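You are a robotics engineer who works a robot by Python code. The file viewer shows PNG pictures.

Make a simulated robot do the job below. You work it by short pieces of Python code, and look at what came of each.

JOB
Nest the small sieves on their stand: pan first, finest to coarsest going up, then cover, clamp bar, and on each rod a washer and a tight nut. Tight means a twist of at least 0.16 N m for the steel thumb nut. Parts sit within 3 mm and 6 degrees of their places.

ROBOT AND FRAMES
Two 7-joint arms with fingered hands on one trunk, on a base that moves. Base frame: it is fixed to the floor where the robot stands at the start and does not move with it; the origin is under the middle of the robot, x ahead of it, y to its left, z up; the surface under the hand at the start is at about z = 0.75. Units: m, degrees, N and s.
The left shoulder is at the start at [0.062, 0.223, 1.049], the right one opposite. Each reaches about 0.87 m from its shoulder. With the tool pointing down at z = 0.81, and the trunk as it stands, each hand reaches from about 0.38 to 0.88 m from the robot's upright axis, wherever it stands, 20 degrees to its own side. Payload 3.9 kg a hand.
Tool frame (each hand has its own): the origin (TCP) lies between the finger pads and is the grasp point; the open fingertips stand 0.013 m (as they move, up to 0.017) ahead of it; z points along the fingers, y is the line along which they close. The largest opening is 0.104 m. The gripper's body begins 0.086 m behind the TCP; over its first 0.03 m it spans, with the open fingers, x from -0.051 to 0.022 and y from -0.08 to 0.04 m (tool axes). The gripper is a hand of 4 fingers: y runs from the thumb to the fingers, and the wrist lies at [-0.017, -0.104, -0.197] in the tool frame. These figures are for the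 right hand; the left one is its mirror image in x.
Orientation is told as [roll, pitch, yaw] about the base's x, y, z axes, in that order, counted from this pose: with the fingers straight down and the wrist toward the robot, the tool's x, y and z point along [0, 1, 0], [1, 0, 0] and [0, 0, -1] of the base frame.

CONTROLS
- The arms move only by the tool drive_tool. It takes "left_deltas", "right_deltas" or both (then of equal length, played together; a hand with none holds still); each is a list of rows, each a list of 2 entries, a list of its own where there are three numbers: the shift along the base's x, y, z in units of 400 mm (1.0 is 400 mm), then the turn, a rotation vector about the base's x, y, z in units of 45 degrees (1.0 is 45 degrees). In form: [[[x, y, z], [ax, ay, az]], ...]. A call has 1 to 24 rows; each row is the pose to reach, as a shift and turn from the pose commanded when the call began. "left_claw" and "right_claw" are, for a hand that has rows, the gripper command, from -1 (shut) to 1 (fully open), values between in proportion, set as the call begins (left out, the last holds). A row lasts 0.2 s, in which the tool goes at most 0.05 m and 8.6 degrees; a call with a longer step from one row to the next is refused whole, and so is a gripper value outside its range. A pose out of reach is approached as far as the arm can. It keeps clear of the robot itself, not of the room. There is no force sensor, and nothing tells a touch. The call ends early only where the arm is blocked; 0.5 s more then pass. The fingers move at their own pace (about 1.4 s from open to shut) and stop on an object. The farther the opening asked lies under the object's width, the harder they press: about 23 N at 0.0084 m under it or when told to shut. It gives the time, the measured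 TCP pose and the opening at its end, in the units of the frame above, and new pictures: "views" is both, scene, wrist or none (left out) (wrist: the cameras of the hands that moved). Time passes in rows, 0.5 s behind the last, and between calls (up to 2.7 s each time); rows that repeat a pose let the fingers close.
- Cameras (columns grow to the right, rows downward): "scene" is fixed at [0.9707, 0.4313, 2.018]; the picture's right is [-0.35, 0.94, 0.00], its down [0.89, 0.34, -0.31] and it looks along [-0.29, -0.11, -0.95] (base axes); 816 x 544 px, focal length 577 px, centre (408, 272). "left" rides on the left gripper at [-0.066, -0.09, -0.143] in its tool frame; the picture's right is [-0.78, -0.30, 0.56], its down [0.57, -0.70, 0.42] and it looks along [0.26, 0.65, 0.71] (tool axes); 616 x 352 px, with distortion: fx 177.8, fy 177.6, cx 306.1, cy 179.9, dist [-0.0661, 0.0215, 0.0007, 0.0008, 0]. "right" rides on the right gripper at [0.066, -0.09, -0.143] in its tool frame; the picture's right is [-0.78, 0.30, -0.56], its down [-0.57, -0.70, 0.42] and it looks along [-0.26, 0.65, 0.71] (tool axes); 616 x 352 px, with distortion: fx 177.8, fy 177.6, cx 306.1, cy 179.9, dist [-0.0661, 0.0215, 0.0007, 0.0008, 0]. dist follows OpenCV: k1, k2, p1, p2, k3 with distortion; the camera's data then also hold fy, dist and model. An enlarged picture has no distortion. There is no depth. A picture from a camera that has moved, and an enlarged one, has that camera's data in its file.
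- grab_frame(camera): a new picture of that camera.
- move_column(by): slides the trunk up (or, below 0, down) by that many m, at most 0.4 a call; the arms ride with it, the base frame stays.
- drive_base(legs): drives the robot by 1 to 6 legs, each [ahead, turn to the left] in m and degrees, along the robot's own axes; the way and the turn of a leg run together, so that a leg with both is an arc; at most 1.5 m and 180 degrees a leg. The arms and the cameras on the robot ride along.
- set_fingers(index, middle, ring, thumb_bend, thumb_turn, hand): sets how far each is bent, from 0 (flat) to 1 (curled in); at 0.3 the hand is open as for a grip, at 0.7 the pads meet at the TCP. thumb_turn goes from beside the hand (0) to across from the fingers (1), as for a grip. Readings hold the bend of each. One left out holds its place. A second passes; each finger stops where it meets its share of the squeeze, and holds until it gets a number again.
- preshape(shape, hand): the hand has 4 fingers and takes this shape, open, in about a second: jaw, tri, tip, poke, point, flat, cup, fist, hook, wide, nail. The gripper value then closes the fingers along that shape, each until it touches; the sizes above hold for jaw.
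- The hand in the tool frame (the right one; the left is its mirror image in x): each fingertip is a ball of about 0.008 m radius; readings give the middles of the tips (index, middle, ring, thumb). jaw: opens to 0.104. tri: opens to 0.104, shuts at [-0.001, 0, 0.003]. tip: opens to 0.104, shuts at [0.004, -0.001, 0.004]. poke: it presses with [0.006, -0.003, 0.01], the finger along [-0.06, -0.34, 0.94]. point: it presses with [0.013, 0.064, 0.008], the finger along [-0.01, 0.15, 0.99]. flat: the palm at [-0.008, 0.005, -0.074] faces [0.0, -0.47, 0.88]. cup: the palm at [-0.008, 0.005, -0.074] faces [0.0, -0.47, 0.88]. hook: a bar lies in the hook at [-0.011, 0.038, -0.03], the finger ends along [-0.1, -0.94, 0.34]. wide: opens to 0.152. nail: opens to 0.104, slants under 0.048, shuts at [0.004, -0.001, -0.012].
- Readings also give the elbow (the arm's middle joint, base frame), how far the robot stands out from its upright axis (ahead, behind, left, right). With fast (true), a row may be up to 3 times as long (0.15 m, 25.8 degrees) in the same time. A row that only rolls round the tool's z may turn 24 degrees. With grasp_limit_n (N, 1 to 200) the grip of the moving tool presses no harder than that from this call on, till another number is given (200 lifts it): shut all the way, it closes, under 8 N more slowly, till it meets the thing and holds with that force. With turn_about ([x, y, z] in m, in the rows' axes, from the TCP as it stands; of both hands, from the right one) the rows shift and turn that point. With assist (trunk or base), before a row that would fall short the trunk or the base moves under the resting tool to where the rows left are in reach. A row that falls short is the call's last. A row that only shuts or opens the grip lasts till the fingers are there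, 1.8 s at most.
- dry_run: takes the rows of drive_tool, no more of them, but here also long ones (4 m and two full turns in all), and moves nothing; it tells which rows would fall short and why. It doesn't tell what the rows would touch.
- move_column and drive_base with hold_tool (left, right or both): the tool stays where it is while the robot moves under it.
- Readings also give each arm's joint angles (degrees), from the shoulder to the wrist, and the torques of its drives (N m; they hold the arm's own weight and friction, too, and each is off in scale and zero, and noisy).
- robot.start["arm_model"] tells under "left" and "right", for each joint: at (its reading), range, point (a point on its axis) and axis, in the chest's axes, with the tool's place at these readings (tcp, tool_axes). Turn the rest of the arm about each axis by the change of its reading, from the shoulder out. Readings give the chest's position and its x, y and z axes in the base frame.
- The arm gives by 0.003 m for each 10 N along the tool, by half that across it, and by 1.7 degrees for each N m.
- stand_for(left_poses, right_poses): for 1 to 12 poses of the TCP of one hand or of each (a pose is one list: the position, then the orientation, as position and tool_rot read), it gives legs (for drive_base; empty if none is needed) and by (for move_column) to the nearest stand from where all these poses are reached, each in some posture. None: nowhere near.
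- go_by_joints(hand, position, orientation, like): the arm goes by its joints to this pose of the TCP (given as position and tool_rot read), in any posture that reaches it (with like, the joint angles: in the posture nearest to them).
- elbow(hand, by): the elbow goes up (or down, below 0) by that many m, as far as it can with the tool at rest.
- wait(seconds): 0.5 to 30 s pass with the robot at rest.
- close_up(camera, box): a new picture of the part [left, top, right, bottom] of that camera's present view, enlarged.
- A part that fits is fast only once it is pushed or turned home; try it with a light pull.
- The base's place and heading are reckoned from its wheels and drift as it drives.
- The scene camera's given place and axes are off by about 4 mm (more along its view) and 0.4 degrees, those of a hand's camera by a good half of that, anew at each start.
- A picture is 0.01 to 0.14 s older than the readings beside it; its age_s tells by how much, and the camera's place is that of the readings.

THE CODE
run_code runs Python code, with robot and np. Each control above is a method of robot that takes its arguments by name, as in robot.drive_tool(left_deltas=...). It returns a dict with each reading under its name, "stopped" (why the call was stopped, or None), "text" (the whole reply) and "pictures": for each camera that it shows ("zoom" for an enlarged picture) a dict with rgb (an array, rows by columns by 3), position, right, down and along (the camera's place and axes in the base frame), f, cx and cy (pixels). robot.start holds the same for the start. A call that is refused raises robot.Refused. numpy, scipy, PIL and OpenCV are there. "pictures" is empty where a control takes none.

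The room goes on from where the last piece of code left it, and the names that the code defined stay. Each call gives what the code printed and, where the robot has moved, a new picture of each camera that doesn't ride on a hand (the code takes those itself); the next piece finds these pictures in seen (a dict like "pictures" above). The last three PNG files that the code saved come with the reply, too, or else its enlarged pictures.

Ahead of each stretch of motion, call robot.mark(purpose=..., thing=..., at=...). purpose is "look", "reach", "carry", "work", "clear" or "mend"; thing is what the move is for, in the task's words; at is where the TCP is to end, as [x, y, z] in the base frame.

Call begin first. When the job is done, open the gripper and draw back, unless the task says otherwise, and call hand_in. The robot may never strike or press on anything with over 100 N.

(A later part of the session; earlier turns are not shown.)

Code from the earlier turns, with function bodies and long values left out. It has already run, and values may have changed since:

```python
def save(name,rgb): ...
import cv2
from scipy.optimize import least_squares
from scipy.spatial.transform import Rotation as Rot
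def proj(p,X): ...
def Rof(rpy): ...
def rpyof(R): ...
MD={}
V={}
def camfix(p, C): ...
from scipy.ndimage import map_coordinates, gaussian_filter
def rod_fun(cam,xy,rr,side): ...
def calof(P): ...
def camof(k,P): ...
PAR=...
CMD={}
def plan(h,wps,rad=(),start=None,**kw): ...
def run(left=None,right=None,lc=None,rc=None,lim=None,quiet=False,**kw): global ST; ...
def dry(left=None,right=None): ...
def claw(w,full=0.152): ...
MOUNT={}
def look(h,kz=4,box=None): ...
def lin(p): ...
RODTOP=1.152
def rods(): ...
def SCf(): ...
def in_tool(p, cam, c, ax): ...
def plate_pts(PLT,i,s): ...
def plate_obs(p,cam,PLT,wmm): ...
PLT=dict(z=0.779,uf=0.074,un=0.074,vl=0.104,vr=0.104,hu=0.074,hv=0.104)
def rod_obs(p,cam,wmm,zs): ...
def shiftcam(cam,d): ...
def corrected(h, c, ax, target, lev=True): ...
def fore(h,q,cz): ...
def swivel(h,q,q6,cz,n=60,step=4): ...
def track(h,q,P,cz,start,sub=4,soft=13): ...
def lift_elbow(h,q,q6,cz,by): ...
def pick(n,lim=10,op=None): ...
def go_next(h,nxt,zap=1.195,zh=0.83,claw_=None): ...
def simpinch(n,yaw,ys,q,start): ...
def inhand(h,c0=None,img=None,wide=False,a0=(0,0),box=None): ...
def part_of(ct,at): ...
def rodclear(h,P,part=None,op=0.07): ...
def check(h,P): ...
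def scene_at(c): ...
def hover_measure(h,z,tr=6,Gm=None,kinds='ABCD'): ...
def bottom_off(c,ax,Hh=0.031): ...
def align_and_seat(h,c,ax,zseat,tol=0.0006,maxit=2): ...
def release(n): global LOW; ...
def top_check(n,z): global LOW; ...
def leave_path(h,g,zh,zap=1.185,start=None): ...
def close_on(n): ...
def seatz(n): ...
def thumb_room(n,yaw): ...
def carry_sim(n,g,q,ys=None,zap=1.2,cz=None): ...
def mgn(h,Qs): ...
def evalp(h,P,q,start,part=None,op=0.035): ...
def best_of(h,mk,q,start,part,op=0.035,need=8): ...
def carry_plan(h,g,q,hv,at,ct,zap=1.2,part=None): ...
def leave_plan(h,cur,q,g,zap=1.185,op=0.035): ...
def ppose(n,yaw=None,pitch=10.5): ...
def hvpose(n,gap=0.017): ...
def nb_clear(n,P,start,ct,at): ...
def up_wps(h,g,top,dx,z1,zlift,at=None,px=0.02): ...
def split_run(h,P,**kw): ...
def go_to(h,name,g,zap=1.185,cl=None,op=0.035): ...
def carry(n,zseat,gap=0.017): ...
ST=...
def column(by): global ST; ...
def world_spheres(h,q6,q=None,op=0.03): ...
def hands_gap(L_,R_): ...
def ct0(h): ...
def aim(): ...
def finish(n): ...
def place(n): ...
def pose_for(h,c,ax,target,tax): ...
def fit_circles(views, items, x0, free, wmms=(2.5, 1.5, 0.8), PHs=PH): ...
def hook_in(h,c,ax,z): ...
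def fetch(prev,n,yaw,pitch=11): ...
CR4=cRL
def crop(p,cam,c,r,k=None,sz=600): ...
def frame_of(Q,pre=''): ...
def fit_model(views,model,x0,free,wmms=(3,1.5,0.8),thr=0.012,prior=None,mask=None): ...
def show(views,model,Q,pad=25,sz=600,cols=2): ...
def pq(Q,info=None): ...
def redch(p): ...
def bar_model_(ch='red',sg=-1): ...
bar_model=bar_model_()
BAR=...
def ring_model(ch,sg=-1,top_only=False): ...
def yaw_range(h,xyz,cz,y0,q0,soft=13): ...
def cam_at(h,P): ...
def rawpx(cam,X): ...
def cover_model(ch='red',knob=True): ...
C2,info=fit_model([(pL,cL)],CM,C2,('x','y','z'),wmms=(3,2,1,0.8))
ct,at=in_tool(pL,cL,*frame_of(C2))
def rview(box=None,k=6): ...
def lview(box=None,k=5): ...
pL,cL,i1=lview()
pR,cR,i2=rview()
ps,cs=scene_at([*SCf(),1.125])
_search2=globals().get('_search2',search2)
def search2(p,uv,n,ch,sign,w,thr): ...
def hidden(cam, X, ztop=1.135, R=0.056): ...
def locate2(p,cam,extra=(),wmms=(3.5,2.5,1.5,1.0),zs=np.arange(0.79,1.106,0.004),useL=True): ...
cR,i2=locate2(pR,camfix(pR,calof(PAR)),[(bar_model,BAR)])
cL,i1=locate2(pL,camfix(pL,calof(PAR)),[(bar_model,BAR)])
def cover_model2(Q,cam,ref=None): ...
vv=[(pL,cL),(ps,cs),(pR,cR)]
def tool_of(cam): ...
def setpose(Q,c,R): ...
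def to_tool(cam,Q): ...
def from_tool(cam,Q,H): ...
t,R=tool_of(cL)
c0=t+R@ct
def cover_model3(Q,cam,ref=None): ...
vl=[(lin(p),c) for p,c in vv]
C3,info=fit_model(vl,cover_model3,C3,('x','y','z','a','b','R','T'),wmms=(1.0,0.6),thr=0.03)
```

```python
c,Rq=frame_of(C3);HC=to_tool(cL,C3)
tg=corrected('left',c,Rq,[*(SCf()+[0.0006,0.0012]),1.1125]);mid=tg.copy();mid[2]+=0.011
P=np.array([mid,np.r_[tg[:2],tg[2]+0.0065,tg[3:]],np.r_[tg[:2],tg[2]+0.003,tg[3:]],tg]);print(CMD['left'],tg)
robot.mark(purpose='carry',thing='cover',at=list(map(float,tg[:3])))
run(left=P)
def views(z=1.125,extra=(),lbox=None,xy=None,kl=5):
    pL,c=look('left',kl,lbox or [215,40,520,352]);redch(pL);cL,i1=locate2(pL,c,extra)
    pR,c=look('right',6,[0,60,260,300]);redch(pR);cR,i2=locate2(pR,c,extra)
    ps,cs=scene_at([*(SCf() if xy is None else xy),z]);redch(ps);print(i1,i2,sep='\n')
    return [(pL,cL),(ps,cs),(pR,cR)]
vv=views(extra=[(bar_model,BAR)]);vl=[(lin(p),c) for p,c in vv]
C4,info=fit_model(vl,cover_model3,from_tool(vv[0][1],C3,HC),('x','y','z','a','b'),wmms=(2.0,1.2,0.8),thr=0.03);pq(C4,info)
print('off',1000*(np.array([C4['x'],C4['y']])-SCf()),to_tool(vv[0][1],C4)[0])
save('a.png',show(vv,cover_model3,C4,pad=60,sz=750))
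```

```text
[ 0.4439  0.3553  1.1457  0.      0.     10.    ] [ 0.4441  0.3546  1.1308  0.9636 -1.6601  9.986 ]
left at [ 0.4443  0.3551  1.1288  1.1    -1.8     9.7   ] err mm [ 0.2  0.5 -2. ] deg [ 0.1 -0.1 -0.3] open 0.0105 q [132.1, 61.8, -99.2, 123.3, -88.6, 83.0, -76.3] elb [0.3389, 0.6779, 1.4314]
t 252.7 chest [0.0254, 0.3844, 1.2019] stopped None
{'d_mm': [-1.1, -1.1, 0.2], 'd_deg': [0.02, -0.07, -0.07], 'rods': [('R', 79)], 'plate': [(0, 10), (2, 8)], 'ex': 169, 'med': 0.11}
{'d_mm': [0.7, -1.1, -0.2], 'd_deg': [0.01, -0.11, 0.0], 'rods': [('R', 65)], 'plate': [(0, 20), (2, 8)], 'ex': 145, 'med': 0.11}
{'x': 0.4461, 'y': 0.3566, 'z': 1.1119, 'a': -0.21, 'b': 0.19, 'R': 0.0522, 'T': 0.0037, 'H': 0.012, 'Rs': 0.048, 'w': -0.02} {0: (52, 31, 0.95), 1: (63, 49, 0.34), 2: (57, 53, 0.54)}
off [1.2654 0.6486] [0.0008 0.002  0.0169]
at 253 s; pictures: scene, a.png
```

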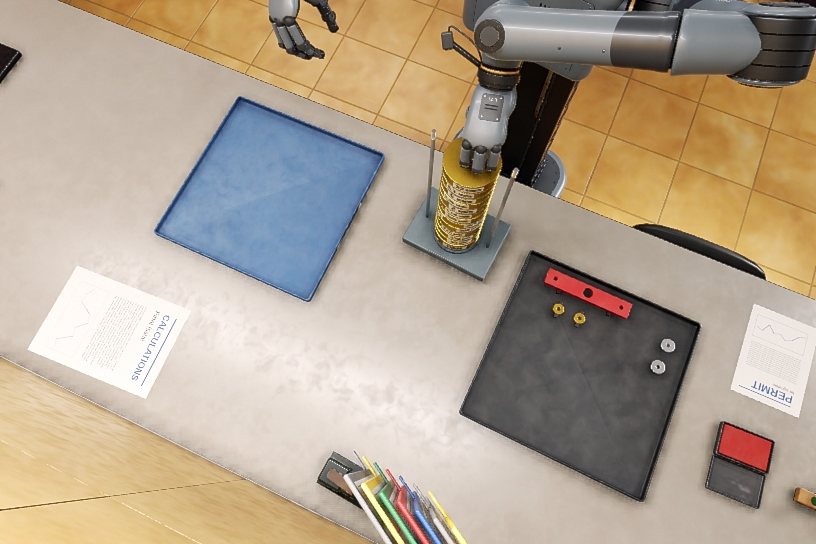

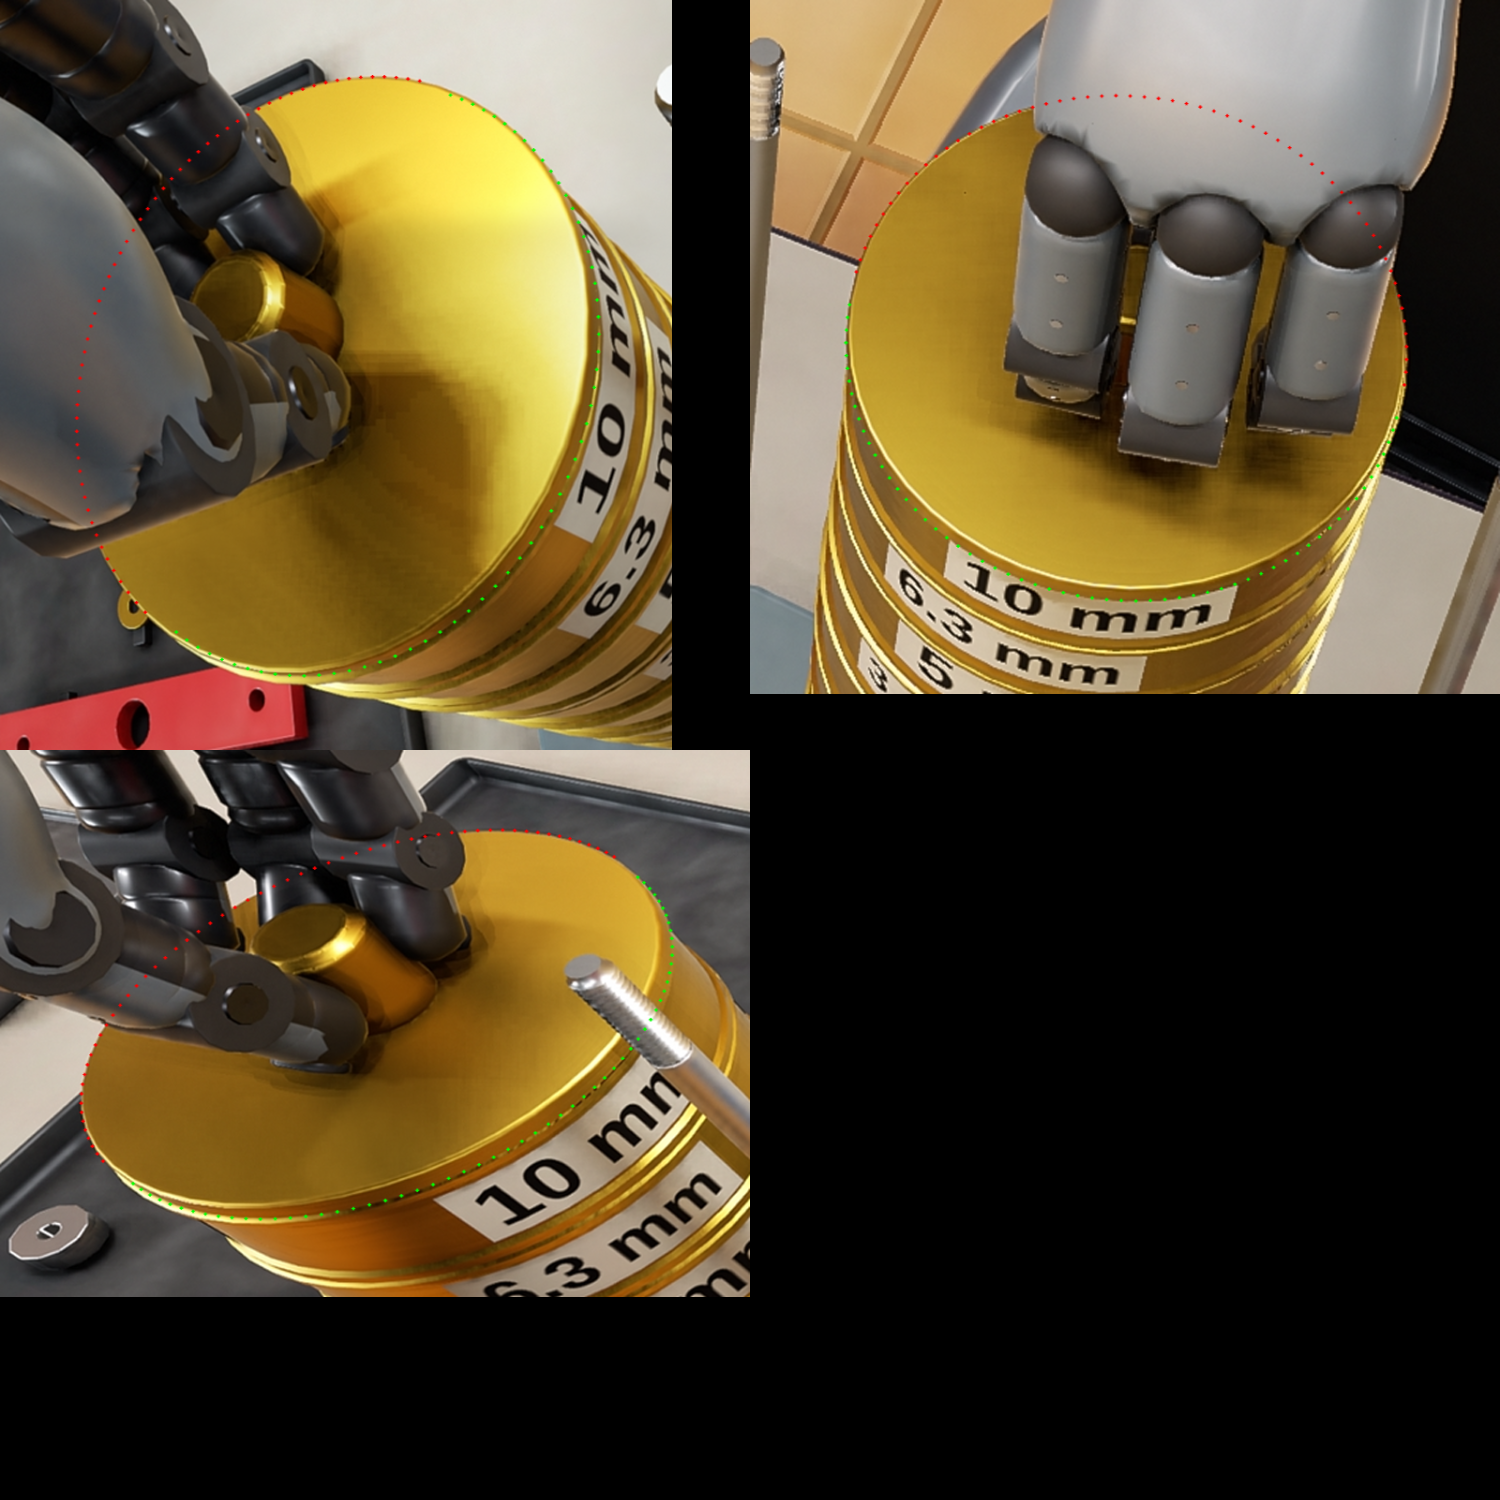

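```python
COV=C4
def ortho(p,cam,x0,x1,y0,y1,z,k=5000):
    xs=np.arange(x1,x0,-1/k);ys=np.arange(y1,y0,-1/k);X,Y=np.meshgrid(xs,ys,indexing='ij');uv=proj(cam,np.c_[X.ravel(),Y.ravel(),np.full(X.size,z)]).astype(np.float32)
    im=cv2.remap(p['rgb'],uv[:,0].reshape(X.shape),uv[:,1].reshape(X.shape),cv2.INTER_CUBIC);im=(255*(im/255.)**0.6).astype(np.uint8)
    for x in np.arange(np.ceil(x0*100),x1*100)/100:
        r=int((x1-x)*k);cv2.line(im,(0,r),(12,r),(0,255,0),1);cv2.putText(im,'%.2f'%x,(14,r+4),0,0.4,(0,255,0),1)
    for y in np.arange(np.ceil(y0*100),y1*100)/100:
        c=int((y1-y)*k);cv2.line(im,(c,0),(c,12),(0,255,0),1);cv2.putText(im,'%.2f'%y,(c-14,24),0,0.4,(0,255,0),1)
    return im
ps,cs=scene_at([0.5,0.66,0.76])
save('a.png',np.hstack([ortho(p,c,0.42,0.57,0.60,0.72,0.761) for p,c in((ps,cs),(V['L2'],camof('L2',PAR)),(V['R4'],CR4))]))
```

```text
at 253 s; pictures: a.png
```

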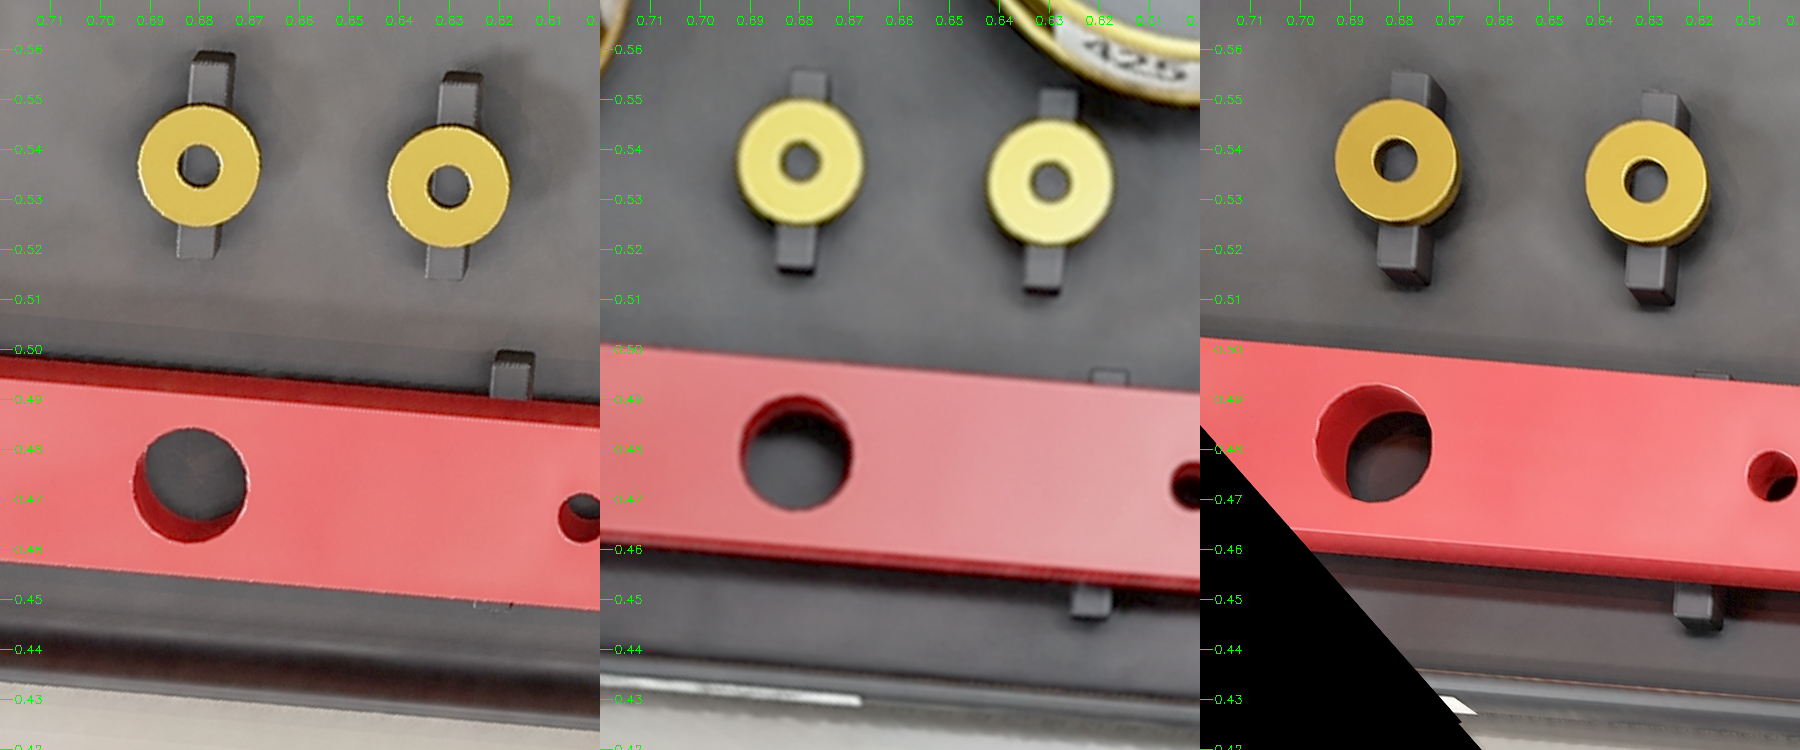

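```python
cur=CMD['left'].copy();q=ST['left_joint angles']
yb=np.degrees(BAR['w']);GB=np.r_[np.array([BAR['x'],BAR['y'],0.770])-Rof([0,0,yb])@[0.003,-0.001,0],0,0,yb];print(GB)
gh=GB+[0,0,0.035,0,0,0]
for px in(0.0,0.03,0.06):
    P=plan('left',[np.r_[cur[:2],1.195,cur[3:]],[0.47+px,0.56,1.195,0,0,5],np.r_[gh[0]+px/3,gh[1],0.95,0,0,yb+3],gh],[(0.035,0.04),(0.07,0.1),(0.1,0.08)],v0=0.006,acc=0.013)
    r=evalp('left',P,q,cur,None,0.035);print(len(P),r[:3],mgn('left',r[3]),r[3][-1].round(),fore('left',r[3][-1],1.2))
print(P.round(3))
```

```text
[ 0.4777  0.677   0.77    0.      0.     -4.7328]
17 (3.105228483842211, 0.19499684798028036, 0.0239) 3(j5) [  89.  103. -132.  125. -161.   28.  -88.] (0.2223082490869969, array([0.244 , 0.8492, 1.2842]))
17 (3.112844966892254, 0.19512482304934423, 0.0239) 3(j5) [  89.  103. -132.  125. -161.   28.  -88.] (0.22232012083412248, array([0.244 , 0.8492, 1.2841]))
17 (3.127070716889193, 0.19537611506397665, 0.0239) 3(j5) [  89.  103. -131.  125. -161.   28.  -88.] (0.22234249703402645, array([0.244 , 0.8492, 1.2841]))
[[ 0.444  0.355  1.143  0.964 -1.66   9.986]
 [ 0.444  0.355  1.168  0.961 -1.655  9.971]
 [ 0.454  0.378  1.194  0.853 -1.47   9.415]
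 [ 0.472  0.421  1.195  0.652 -1.124  8.376]
 [ 0.49   0.464  1.195  0.45  -0.776  7.33 ]
 [ 0.508  0.507  1.194  0.25  -0.43   6.271]
 [ 0.519  0.548  1.177  0.094 -0.162  5.   ]
 [ 0.522  0.581  1.144  0.018 -0.031  3.689]
 [ 0.518  0.604  1.104  0.     0.     2.488]
 [ 0.512  0.624  1.062  0.     0.     1.339]
 [ 0.507  0.643  1.02   0.     0.     0.191]
 [ 0.501  0.659  0.976  0.     0.    -0.937]
 [ 0.495  0.671  0.932  0.     0.    -2.027]
 [ 0.489  0.677  0.886  0.     0.    -3.056]
 [ 0.483  0.677  0.846  0.     0.    -3.882]
 [ 0.48   0.677  0.819  0.     0.    -4.439]
 [ 0.478  0.677  0.805  0.     0.    -4.733]]
at 253 s; pictures: none, as the robot has not moved
```

```python
P=plan('left',[np.r_[cur[:2],1.195,cur[3:]],[0.485,0.56,1.195,0,0,5],np.r_[gh[0]+0.005,gh[1],0.95,0,0,yb+3],gh],[(0.035,0.04),(0.07,0.1),(0.1,0.08)],v0=0.006,acc=0.013)
dry(left=np.vstack([P,GB]))
qe=evalp('left',np.vstack([P,GB]),q,cur)[3][-1];print(qe.round())
for by in(-0.03,-0.06,-0.1,-0.15):
    try:
        q2=lift_elbow('left',q,by)
        q2=q2[0] if isinstance(q2,tuple) else q2
        r=evalp('left',np.vstack([P,GB]),q2,cur,None,0.035);print(by,np.round(q2),mgn('left',r[3]),r[3][-1].round(),r[:3])
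    except Exception as e: print(e)
```

```text
every row is in reach
left fingertips at the last pose, as now bent (base frame): [[0.49, 0.669, 0.763], [0.491, 0.688, 0.763], [0.488, 0.708, 0.767], [0.463, 0.678, 0.764]]
[  76.   97. -122.  122. -170.   31.  -77.]
lift_elbow() missing 2 required positional arguments: 'cz' and 'by'
lift_elbow() missing 2 required positional arguments: 'cz' and 'by'
lift_elbow() missing 2 required positional arguments: 'cz' and 'by'
lift_elbow() missing 2 required positional arguments: 'cz' and 'by'
at 253 s; pictures: scene
```

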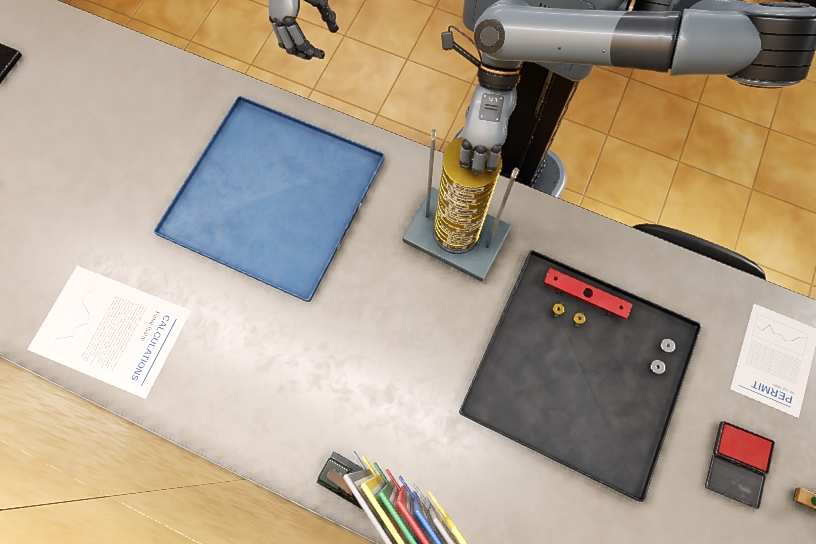

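```python
for nm,g_,q_ in(('bar',GB,qe),('now',cur,q)):
    o=swivel('left',q_,g_,1.2,n=50,step=3)
    print(nm)
    for a in o[::5]: print([np.round(x,2).tolist() if hasattr(x,'shape') else x for x in a][:4],np.round(a[4]))
```

```text
bar
[-10, 0.08, 0.19993342321826546, -12.76] [  92.   91. -142.  123. -177.   32.  -65.]
[-5, 0.07, 0.2064018332295569, -9.03] [  85.   95. -133.  123. -173.   31.  -72.]
[0, 0.07, 0.21178512061888047, -5.88] [  76.   97. -123.  123. -170.   30.  -77.]
[4, 0.06, 0.21538027309506966, -3.69] [  69.   99. -114.  122. -168.   30.  -81.]
[9, 0.05, 0.2192359656809836, -1.24] [  59.  100. -104.  122. -165.   30.  -85.]
now
[-21, 0.31, 0.1862875275432537, 3.4] [ 167.   48. -135.  123.  -67.   56.  -83.]
[-16, 0.3, 0.1849539194340674, 10.56] [ 159.   53. -127.  123.  -74.   63.  -80.]
[-11, 0.28, 0.18405684902371924, 18.51] [ 151.   57. -119.  123.  -79.   69.  -78.]
[-6, 0.26, 0.18351027186142846, 21.34] [ 143.   60. -110.  123.  -83.   76.  -77.]
[-1, 0.23, 0.18323837671466042, 21.25] [ 134.   62. -101.  123.  -87.   82.  -77.]
[3, 0.21, 0.18318473259241527, 21.2] [127.  62. -93. 123. -90.  87. -76.]
[8, 0.19, 0.1833044187851147, 21.18] [118.  62. -84. 123. -94.  93. -77.]
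[13, 0.16, 0.17976196832325395, 15.88] [109.  61. -74. 123. -98.  99. -77.]
[18, 0.12, 0.16874739108076658, 9.6] [ 100.   59.  -65.  123. -102.  105.  -79.]
[23, 0.09, 0.1548187133088936, 3.13] [  92.   55.  -57.  123. -107.  112.  -81.]
at 253 s; pictures: none, as the robot has not moved
```

```python
def tour(cz,q0,poses,start):
    out=[];qq=np.array(q0,float);s=np.array(start)
    for nm,wps in poses:
        P=plan('left',wps,[0.05]*len(wps),start=s);Qs=track('left',qq,P,cz,s,sub=2);qq=Qs[-1];s=P[-1];m=MD['left']['rng'];e=np.minimum(qq-m[:,0],m[:,1]-qq)
        out.append('%s %s end %.0f(j%d)'%(nm,mgn('left',Qs),e.min(),e.argmin()+1))
    return out
rL,rR=rods();sc=SCf()
def via(y): return [0.49,0.56,1.2,0,0,y]
def T(yw,yn,yr): return [('bar',[np.r_[cur[:2],1.195,0,0,5],via(0),[*GB[:2],0.95,*GB[3:]],GB]),('barS',[[*GB[:2],0.95,*GB[3:]],via(-5),[*sc,1.2,0,0,-7.6],[*sc,1.125,0,0,-7.6]]),
 ('w1',[[*sc,1.2,0,0,-7.6],via(40),[0.533,0.63,0.95,0,0,85],[0.533,0.63,0.766,0,0,85]]),('w1R',[[0.533,0.63,0.95,0,0,85],via(yw),[*rR,1.2,0,0,yw],[*rR,1.14,0,0,yw]]),
 ('w2',[[*rR,1.2,0,0,yw],via(85),[0.537,0.68,0.95,0,0,85],[0.537,0.68,0.766,0,0,85]]),('w2L',[[0.537,0.68,0.95,0,0,85],via(yw),[*rL,1.2,0,0,yw],[*rL,1.14,0,0,yw]]),
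 ('n1',[[*rL,1.2,0,0,yw],via(yn),[0.58,0.867,0.95,0,0,yn],[0.58,0.867,0.765,0,0,yn]]),('n1R',[[0.58,0.867,0.95,0,0,yn],via((yn+yr)/2),[*rR,1.2,0,0,yr],[*rR,1.16,0,0,yr]]),
 ('tR',[[*rR,1.15,0,0,-50]]),('bR',[[*rR,1.14,0,0,225]]),('tR',[[*rR,1.14,0,0,-50]]),
 ('n2',[[*rR,1.2,0,0,-40],via(30),[0.528,0.877,0.95,0,0,yn],[0.528,0.877,0.765,0,0,yn]]),('n2L',[[0.528,0.877,0.95,0,0,yn],via((yn+yr)/2),[*rL,1.2,0,0,yr],[*rL,1.16,0,0,yr]]),
 ('tL',[[*rL,1.15,0,0,-35]]),('bL',[[*rL,1.14,0,0,240]]),('tL',[[*rL,1.14,0,0,-35]])]
for cz in(1.2,1.16,1.12,1.08):
    q0=track('left',q,np.linspace(cur+[0,0,cz-1.2,0,0,0],cur,8)[1:],cz,cur+[0,0,cz-1.2,0,0,0])[-1]
    print(cz,tour(cz,q0,T(85,90,90),cur))
```

```text
1.2 ['bar -5(j5) end -5(j5)', 'barS 2(j5) end 17(j4)', 'w1 8(j6) end 34(j6)', 'w1R -1(j6) end 16(j6)', 'w2 10(j3) end 14(j3)', 'w2L 5(j6) end 18(j3)', 'n1 8(j6) end 14(j3)', 'n1R 4(j6) end 13(j6)', 'tR 14(j6) end 26(j4)', 'bR 10(j6) end 12(j3)', 'tR 8(j6) end 25(j4)', 'n2 11(j3) end 13(j3)', 'n2L 1(j6) end 15(j6)', 'tL 12(j4) end 13(j4)', 'bL 12(j3) end 13(j3)', 'tL 8(j6) end 12(j4)']
1.16 ['bar 6(j5) end 6(j5)', 'barS 8(j4) end 20(j4)', 'w1 7(j6) end 30(j3)', 'w1R -0(j6) end 14(j6)', 'w2 6(j6) end 14(j3)', 'w2L 4(j6) end 13(j3)', 'n1 4(j6) end 13(j3)', 'n1R 1(j6) end 11(j6)', 'tR 12(j1) end 23(j7)', 'bR 5(j6) end 12(j3)', 'tR 3(j6) end 24(j7)', 'n2 10(j3) end 13(j3)', 'n2L -2(j6) end 12(j3)', 'tL 12(j1) end 16(j4)', 'bL 7(j6) end 13(j3)', 'tL 5(j6) end 16(j4)']
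1.12 ['bar 5(j2) end 11(j3)', 'barS 8(j2) end 24(j4)', 'w1 4(j6) end 23(j3)', 'w1R 1(j6) end 10(j6)', 'w2 2(j6) end 13(j3)', 'w2L 1(j6) end 11(j6)', 'n1 0(j6) end 13(j3)', 'n1R -1(j6) end 5(j6)', 'tR 7(j6) end 20(j7)', 'bR -1(j6) end 12(j3)', 'tR -2(j6) end 21(j7)', 'n2 7(j6) end 13(j3)', 'n2L -6(j6) end 8(j6)', 'tL 8(j6) end 19(j7)', 'bL 2(j6) end 13(j3)', 'tL 1(j6) end 19(j7)']
1.08 ['bar 5(j2) end 13(j3)', 'barS 6(j2) end 26(j6)', 'w1 2(j6) end 14(j3)', 'w1R -2(j6) end 5(j6)', 'w2 -2(j6) end 13(j3)', 'w2L -2(j6) end 7(j6)', 'n1 -3(j6) end 13(j3)', 'n1R -4(j6) end -0(j6)', 'tR 1(j6) end 18(j7)', 'bR -7(j6) end 12(j3)', 'tR -7(j6) end 18(j7)', 'n2 4(j6) end 13(j3)', 'n2L -10(j6) end 3(j6)', 'tL 4(j6) end 17(j7)', 'bL -4(j6) end 13(j3)', 'tL -4(j6) end 17(j7)']
at 253 s; pictures: none, as the robot has not moved
```

```python
for cz in(1.24,1.27,1.30,1.34):
    s0=np.array([*sc,1.125,0,0,-7.6]);q0=track('left',q,np.linspace(cur+[0,0,cz-1.2,0,0,0],s0,12)[1:],cz,cur+[0,0,cz-1.2,0,0,0])[-1]
    print(cz,q0.round(),tour(cz,q0,T(85,90,90)[2:],s0))
```

```text
1.24 [ 126.   68. -101.  129.  -96.   70.  -89.] ['w1 15(j4) end 25(j3)', 'w1R 5(j6) end 16(j6)', 'w2 11(j3) end 15(j3)', 'w2L 8(j6) end 19(j6)', 'n1 11(j3) end 15(j3)', 'n1R 6(j6) end 14(j6)', 'tR 15(j6) end 24(j4)', 'bR 12(j3) end 12(j3)', 'tR 11(j6) end 23(j4)', 'n2 11(j3) end 14(j3)', 'n2L 4(j6) end 16(j6)', 'tL 9(j4) end 10(j4)', 'bL 9(j4) end 13(j3)', 'tL 8(j4) end 9(j4)']
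1.27 [ 124.   65. -103.  130. -101.   68.  -84.] ['w1 13(j4) end 25(j3)', 'w1R 7(j6) end 16(j6)', 'w2 12(j3) end 16(j3)', 'w2L 10(j6) end 19(j6)', 'n1 11(j6) end 16(j3)', 'n1R 8(j6) end 14(j6)', 'tR 15(j6) end 22(j4)', 'bR 13(j6) end 14(j3)', 'tR 14(j6) end 22(j4)', 'n2 11(j4) end 15(j3)', 'n2L 7(j6) end 16(j6)', 'tL 7(j4) end 8(j4)', 'bL 7(j4) end 13(j3)', 'tL 6(j4) end 8(j4)']
1.3 [ 122.   62. -105.  131. -106.   66.  -79.] ['w1 11(j4) end 24(j3)', 'w1R 9(j6) end 16(j6)', 'w2 12(j6) end 16(j3)', 'w2L 12(j6) end 20(j6)', 'n1 12(j6) end 18(j3)', 'n1R 10(j6) end 14(j6)', 'tR 15(j6) end 22(j4)', 'bR 14(j6) end 22(j3)', 'tR 14(j6) end 22(j4)', 'n2 9(j4) end 16(j3)', 'n2L 9(j6) end 16(j6)', 'tL 6(j4) end 7(j4)', 'bL 6(j4) end 13(j3)', 'tL 5(j4) end 7(j4)']
1.34 [ 118.   57. -108.  130. -113.   65.  -73.] ['w1 9(j4) end 24(j3)', 'w1R 12(j6) end 16(j6)', 'w2 12(j6) end 19(j3)', 'w2L 15(j6) end 21(j6)', 'n1 13(j3) end 21(j3)', 'n1R 12(j6) end 14(j6)', 'tR 15(j6) end 22(j4)', 'bR 14(j6) end 32(j3)', 'tR 14(j6) end 22(j4)', 'n2 8(j4) end 19(j3)', 'n2L 12(j6) end 16(j6)', 'tL 5(j4) end 7(j4)', 'bL 5(j4) end 16(j3)', 'tL 5(j4) end 8(j4)']
at 253 s; pictures: none, as the robot has not moved
```

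```python
gh=GB+[0,0,0.038+0.06,0,0,0]
P=plan('left',[np.r_[cur[:2],1.195,cur[3:]],[0.485,0.56,1.195,0,0,5],np.r_[gh[0]+0.005,gh[1],0.98,0,0,yb+2],gh],[(0.035,0.04),(0.07,0.1),(0.1,0.07)],v0=0.006,acc=0.014)
r=evalp('left',P,q,cur,None,0.035);print(len(P),r[:3],mgn('left',r[3]));check('left',P)
robot.mark(purpose='clear',thing='cover',at=[float(cur[0]),float(cur[1]),1.19])
run(left=[cur],lc=claw(0.044),quiet=True)
robot.mark(purpose='reach',thing='clamp bar',at=list(map(float,GB[:3])))
run(left=P);column(-0.06)
pL,cL=look('left',4,[150,100,500,352]);redch(pL)
B1,info=fit_model([(pL,cL)],bar_model,BAR,('x','y','z','w'),wmms=(4,2,1,0.6));pq(B1,info)
print(to_tool(cL,B1),rpyof(tool_of(cL)[1]),ST['left_fingertips'])
save('a.png',show([(pL,cL)],bar_model,B1,pad=60,sz=1000,cols=1))
ps,cs=scene_at([*SCf(),1.125]);redch(ps);save('b.png',ps['rgb']);PSC=(ps,cs)
```

```text
16 (7.0345840764196055, 0.19495980115869097, 0.0239) 7(j4)
left at [ 0.4775  0.6757  0.8644  0.1     0.     -4.9   ] err mm [-0.2 -1.3 -3.6] deg [ 0.1  0.  -0.2] open 0.044 q [90.6, 117.9, -124.9, 128.6, -135.5, 28.2, -119.1] elb [0.174, 0.8604, 1.29]
t 258.1 chest [0.0255, 0.385, 1.2017] stopped None
left at [ 0.4774  0.6764  0.8055  0.2    -0.1    -4.9   ] err mm [-0.3 -0.6 -2.5] deg [ 0.2 -0.1 -0.2] open 0.044 q [86.9, 118.1, -121.0, 129.0, -134.9, 28.1, -119.2] elb [0.1757, 0.861, 1.227]
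right at [  0.3475   0.0402   1.1198  30.       9.8    -10.1   ] err mm [-2.5  0.2 -0.2] deg [ 0.  -0.2 -0.1] open 0.0356 q [95.6, 135.8, -86.8, 125.6, -49.2, 63.2, -162.7] elb [-0.0833, -0.0812, 1.2318]
t 259.5 chest [0.0246, 0.3832, 1.1391] stopped None
{'x': 0.4778, 'y': 0.6814, 'z': 0.7723, 'a': 0.0, 'b': 0.0, 'w': -4.7, 'L': 0.1961, 'W': 0.0359, 'T': 0.0116, 'S': 0.1561, 'rc': 0.0114, 'rh': 0.0048} {0: (170, 166, 0.1)}
(array([ 0.0041, -0.0013,  0.0339]), array([[ 0.0044,  1.    ,  0.0038],
       [ 1.    , -0.0044,  0.0017],
       [ 0.0017,  0.0038, -1.    ]])) [ 0.2205 -0.097  -4.9482] [[-0.0096, 0.0296, 0.004], [0.0108, 0.0304, 0.0044], [0.0327, 0.0298, -0.0002], [0.0004, -0.0309, 0.0027]]
at 259 s; pictures: scene, a.png, b.png
```

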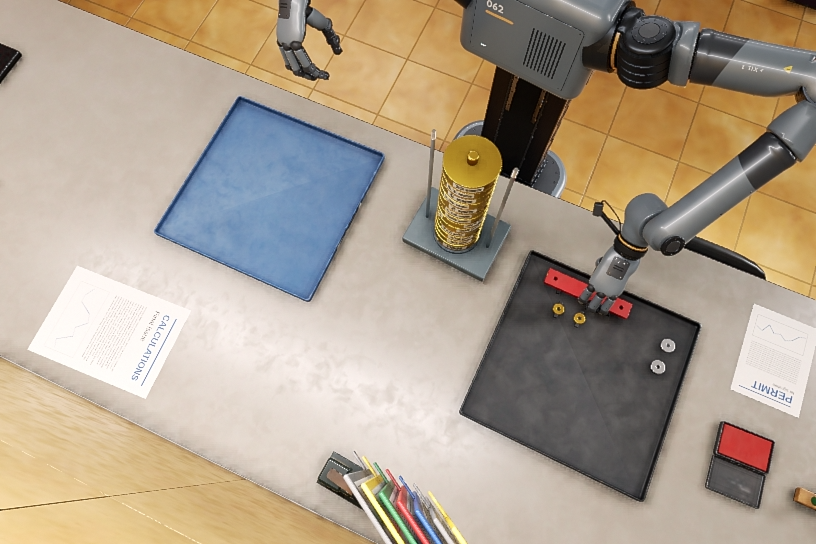

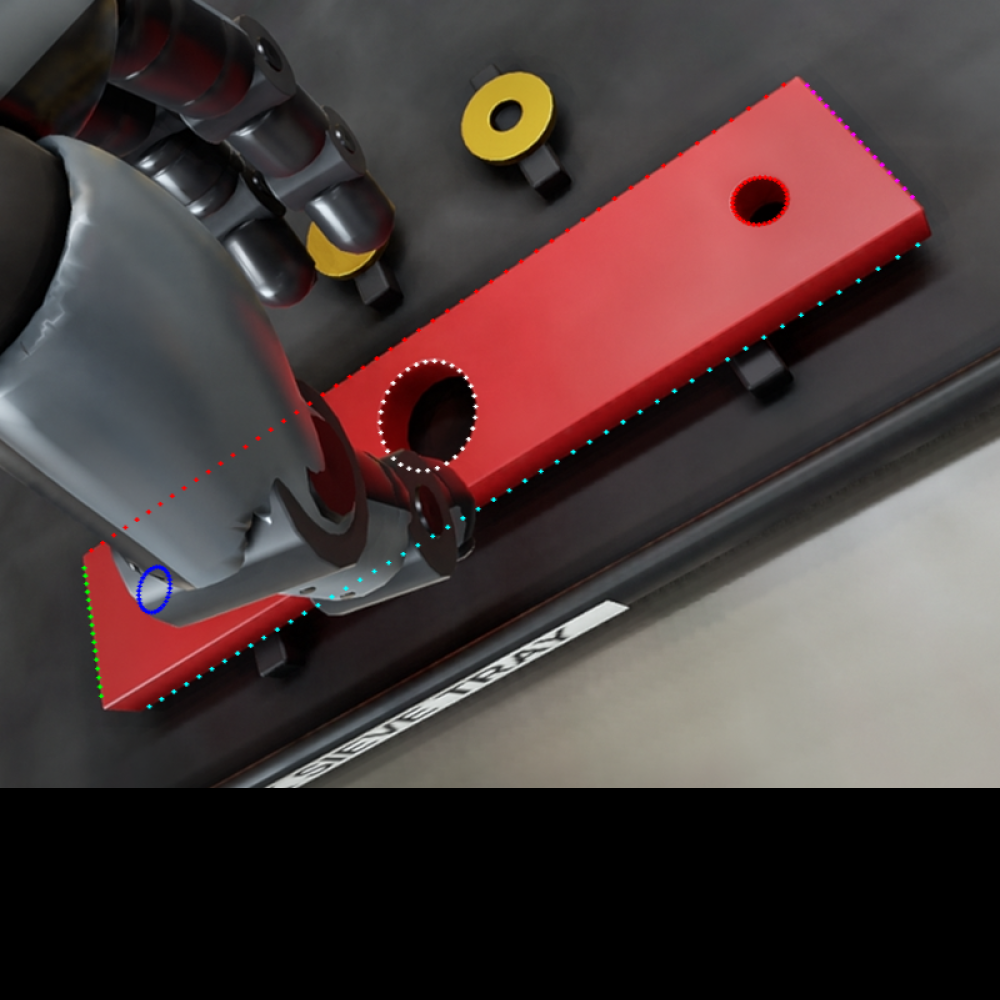

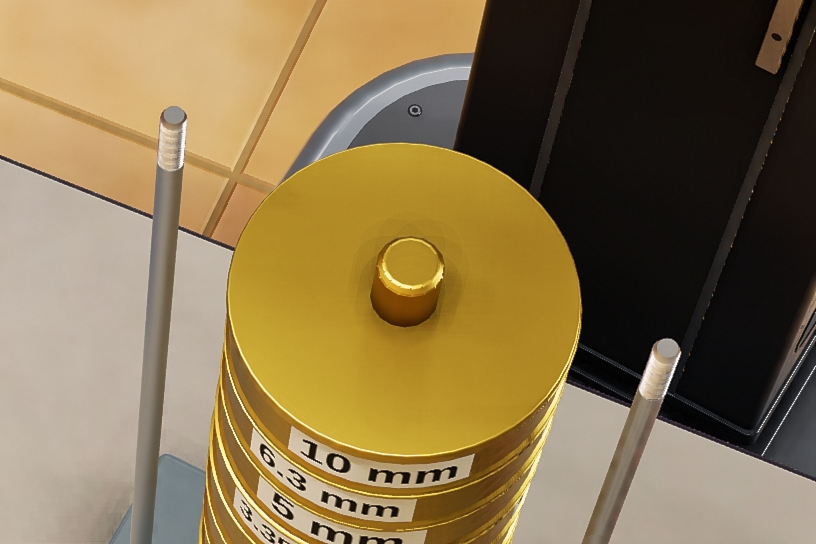

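```python
cb,Rb=to_tool(cL,B1);t,R=tool_of(cL);g=CMD['left'].copy();g[:3]+=R@(cb-[0.0035,-0.0008,-0.0024]);g[3:]+=[-0.1,0.1,0.2];print(g)
P=plan('left',[g],v=0.012,v0=0.005,v1=0.003,acc=0.004)
robot.mark(purpose='reach',thing='clamp bar',at=list(map(float,g[:3])))
run(left=P)
pL,cL=look('left',4,[150,100,500,352]);redch(pL)
B1,info=fit_model([(pL,cL)],bar_model,B1,('x','y','z','w'),wmms=(3,2,1,0.6));pq(B1,info);cb,Rb=to_tool(cL,B1);print(cb)
if abs(cb[2]+0.0024)<0.0014 and abs(cb[1])<0.0035:
    run(left=[g],lc=-1,lim=200);print(ST['left_fingertips'])
    pL,cL=look('left',4,[150,100,500,352]);redch(pL)
    B1,info=fit_model([(pL,cL)],bar_model,B1,('x','y','z','w','a','b'),wmms=(4,3,2,1,0.6));pq(B1,info);HB=to_tool(cL,B1);print(HB)
save('a.png',show([(pL,cL)],bar_model,B1,pad=60,sz=1000,cols=1))
```

```text
[ 0.4773  0.6778  0.7717 -0.1     0.1    -4.5328]
left at [ 0.4776  0.6757  0.7694  0.2     0.     -4.9   ] err mm [ 0.3 -2.1 -2.3] deg [ 0.3 -0.1 -0.4] open 0.044 q [85.0, 110.4, -123.8, 127.0, -149.2, 27.7, -102.4] elb [0.2095, 0.8545, 1.2253]
t 260.9 chest [0.0249, 0.3833, 1.1392] stopped None
{'x': 0.4785, 'y': 0.6803, 'z': 0.7719, 'a': 0.0, 'b': 0.0, 'w': -4.7, 'L': 0.1961, 'W': 0.0359, 'T': 0.0116, 'S': 0.1561, 'rc': 0.0114, 'rh': 0.0048} {0: (191, 187, 0.15)}
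[ 0.0035 -0.0009 -0.0027]
left at [ 0.4772  0.6754  0.7696  0.2     0.     -4.9   ] err mm [-0.1 -2.4 -2.1] deg [ 0.3 -0.1 -0.4] open 0.0301 q [85.0, 110.4, -123.8, 127.1, -149.2, 27.7, -102.4] elb [0.2095, 0.8545, 1.2253]
t 262.0 chest [0.0247, 0.3832, 1.1392] stopped None
[[-0.0092, 0.0219, 0.0032], [0.0107, 0.0226, 0.0039], [0.0312, 0.0224, 0.0002], [0.0001, -0.0245, 0.0022]]
{'x': 0.4773, 'y': 0.6806, 'z': 0.772, 'a': -0.03, 'b': -0.06, 'w': -4.26, 'L': 0.1961, 'W': 0.0359, 'T': 0.0116, 'S': 0.1561, 'rc': 0.0114, 'rh': 0.0048} {0: (188, 186, 0.13)}
(array([ 0.0039, -0.0017, -0.0025]), array([[ 0.0113,  0.9999,  0.0026],
       [ 0.9999, -0.0113,  0.0003],
       [ 0.0004,  0.0026, -1.    ]]))
at 262 s; pictures: scene, a.png
```

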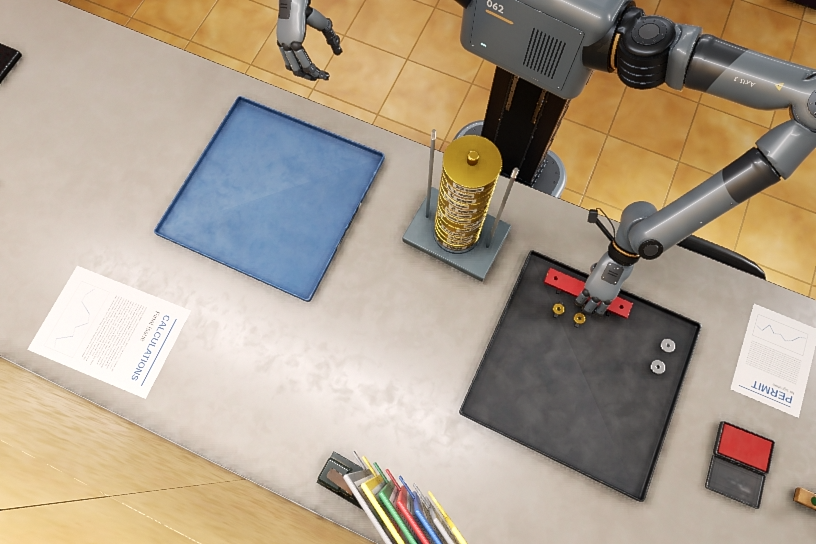

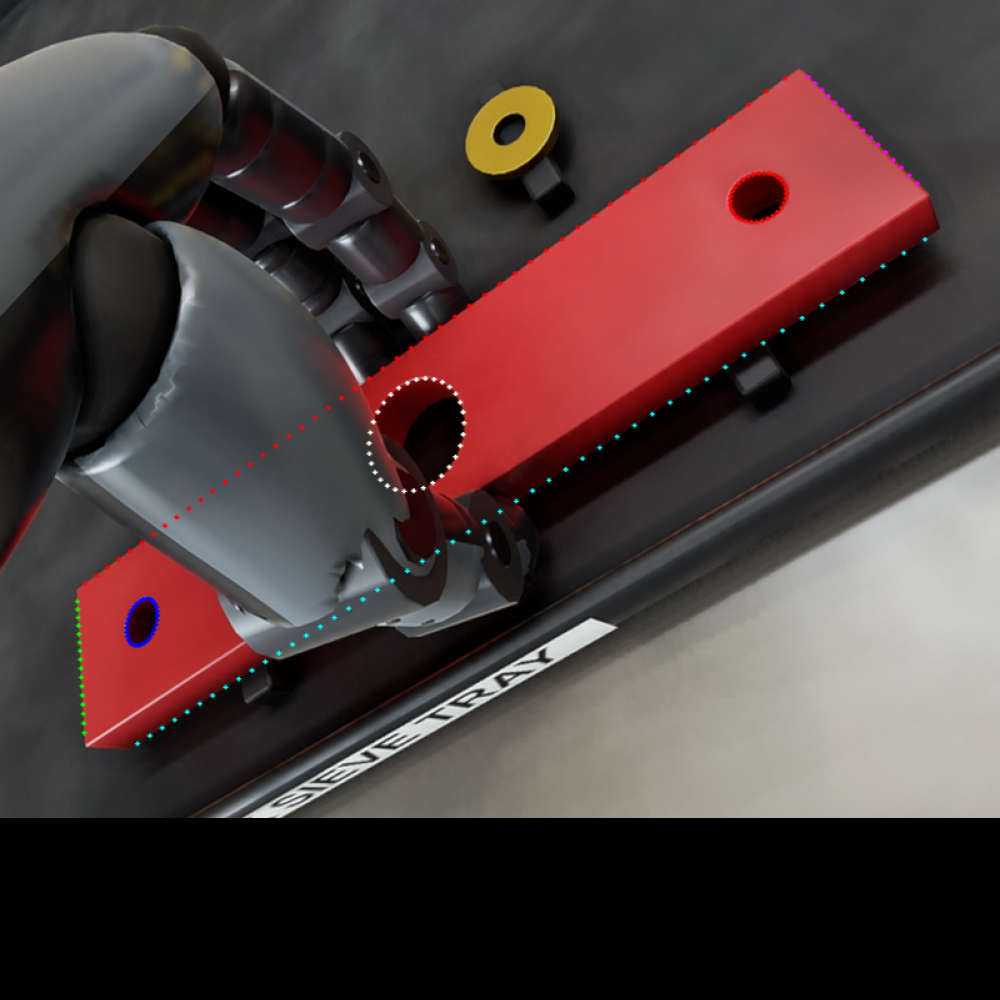

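```python
cur=CMD['left'].copy()
robot.mark(purpose='carry',thing='clamp bar',at=[float(sc[0]),float(sc[1]),1.125])
run(left=[cur+[0,0,dz,0,0,0] for dz in(0.004,0.011,0.02)])
def bar_in_hand():
    global HB,B1
    pL,cL=look('left',4,[150,100,500,352]);redch(pL)
    B1,info=fit_model([(pL,cL)],bar_model,from_tool(cL,BAR,HB),('x','y','z','w','a','b'),wmms=(5,3,2,1,0.6));pq(B1,info);HB=to_tool(cL,B1);print(HB,ST['left_fingertips'],ST['left_opening'])
    save('a.png',show([(pL,cL)],bar_model,B1,pad=60,sz=1000,cols=1))
bar_in_hand()
if HB[0][2]<0.0005 and max(abs(B1['a']),abs(B1['b']))<0.1:
    column(0.13);bar_in_hand()
```

```text
left at [ 0.4767  0.6767  0.7897  0.2     0.     -4.9   ] err mm [-0.6 -1.1 -2. ] deg [ 0.3 -0.1 -0.4] open 0.0277 q [85.6, 115.1, -121.7, 128.4, -141.0, 27.8, -112.1] elb [0.1888, 0.861, 1.2313]
t 263.1 chest [0.0247, 0.3834, 1.1392] stopped None
{'x': 0.4766, 'y': 0.6808, 'z': 0.7925, 'a': 0.05, 'b': -0.38, 'w': -4.55, 'L': 0.1961, 'W': 0.0359, 'T': 0.0116, 'S': 0.1561, 'rc': 0.0114, 'rh': 0.0048} {0: (190, 184, 0.11)}
(array([ 0.0041, -0.0009, -0.0026]), array([[ 0.006 ,  1.    , -0.0026],
       [ 1.    , -0.006 ,  0.0021],
       [ 0.0021, -0.0026, -1.    ]])) [[-0.0092, 0.0219, 0.0032], [0.0105, 0.023, 0.0031], [0.0312, 0.0224, 0.0002], [-0.0005, -0.0238, 0.0025]] 0.0277
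left at [ 0.4773  0.6774  0.9192  0.2     0.     -4.9   ] err mm [-0.  -0.4 -2.5] deg [ 0.3 -0.1 -0.4] open 0.0267 q [84.8, 114.8, -121.1, 128.3, -141.4, 27.6, -111.6] elb [0.1905, 0.8599, 1.3598]
right at [  0.3485   0.0399   1.2488  30.       9.7    -10.1   ] err mm [-1.5 -0.1 -1.2] deg [ 0.  -0.3 -0.1] open 0.0356 q [96.0, 135.9, -87.4, 125.7, -49.5, 63.2, -162.7] elb [-0.0815, -0.0809, 1.3585]
t 265.1 chest [0.0248, 0.3854, 1.2691] stopped None
{'x': 0.4759, 'y': 0.6798, 'z': 0.9221, 'a': 0.17, 'b': -0.52, 'w': -3.03, 'L': 0.1961, 'W': 0.0359, 'T': 0.0116, 'S': 0.1561, 'rc': 0.0114, 'rh': 0.0048} {0: (184, 175, 0.2)}
(array([ 0.0034, -0.0009, -0.0025]), array([[ 0.0319,  0.9995, -0.0063],
       [ 0.9995, -0.0319,  0.0028],
       [ 0.0026, -0.0063, -1.    ]])) [[-0.0092, 0.0219, 0.0032], [0.0111, 0.0217, 0.0045], [0.0312, 0.0224, 0.0002], [-0.0009, -0.0241, 0.0029]] 0.0267
at 265 s; pictures: scene, a.png
```

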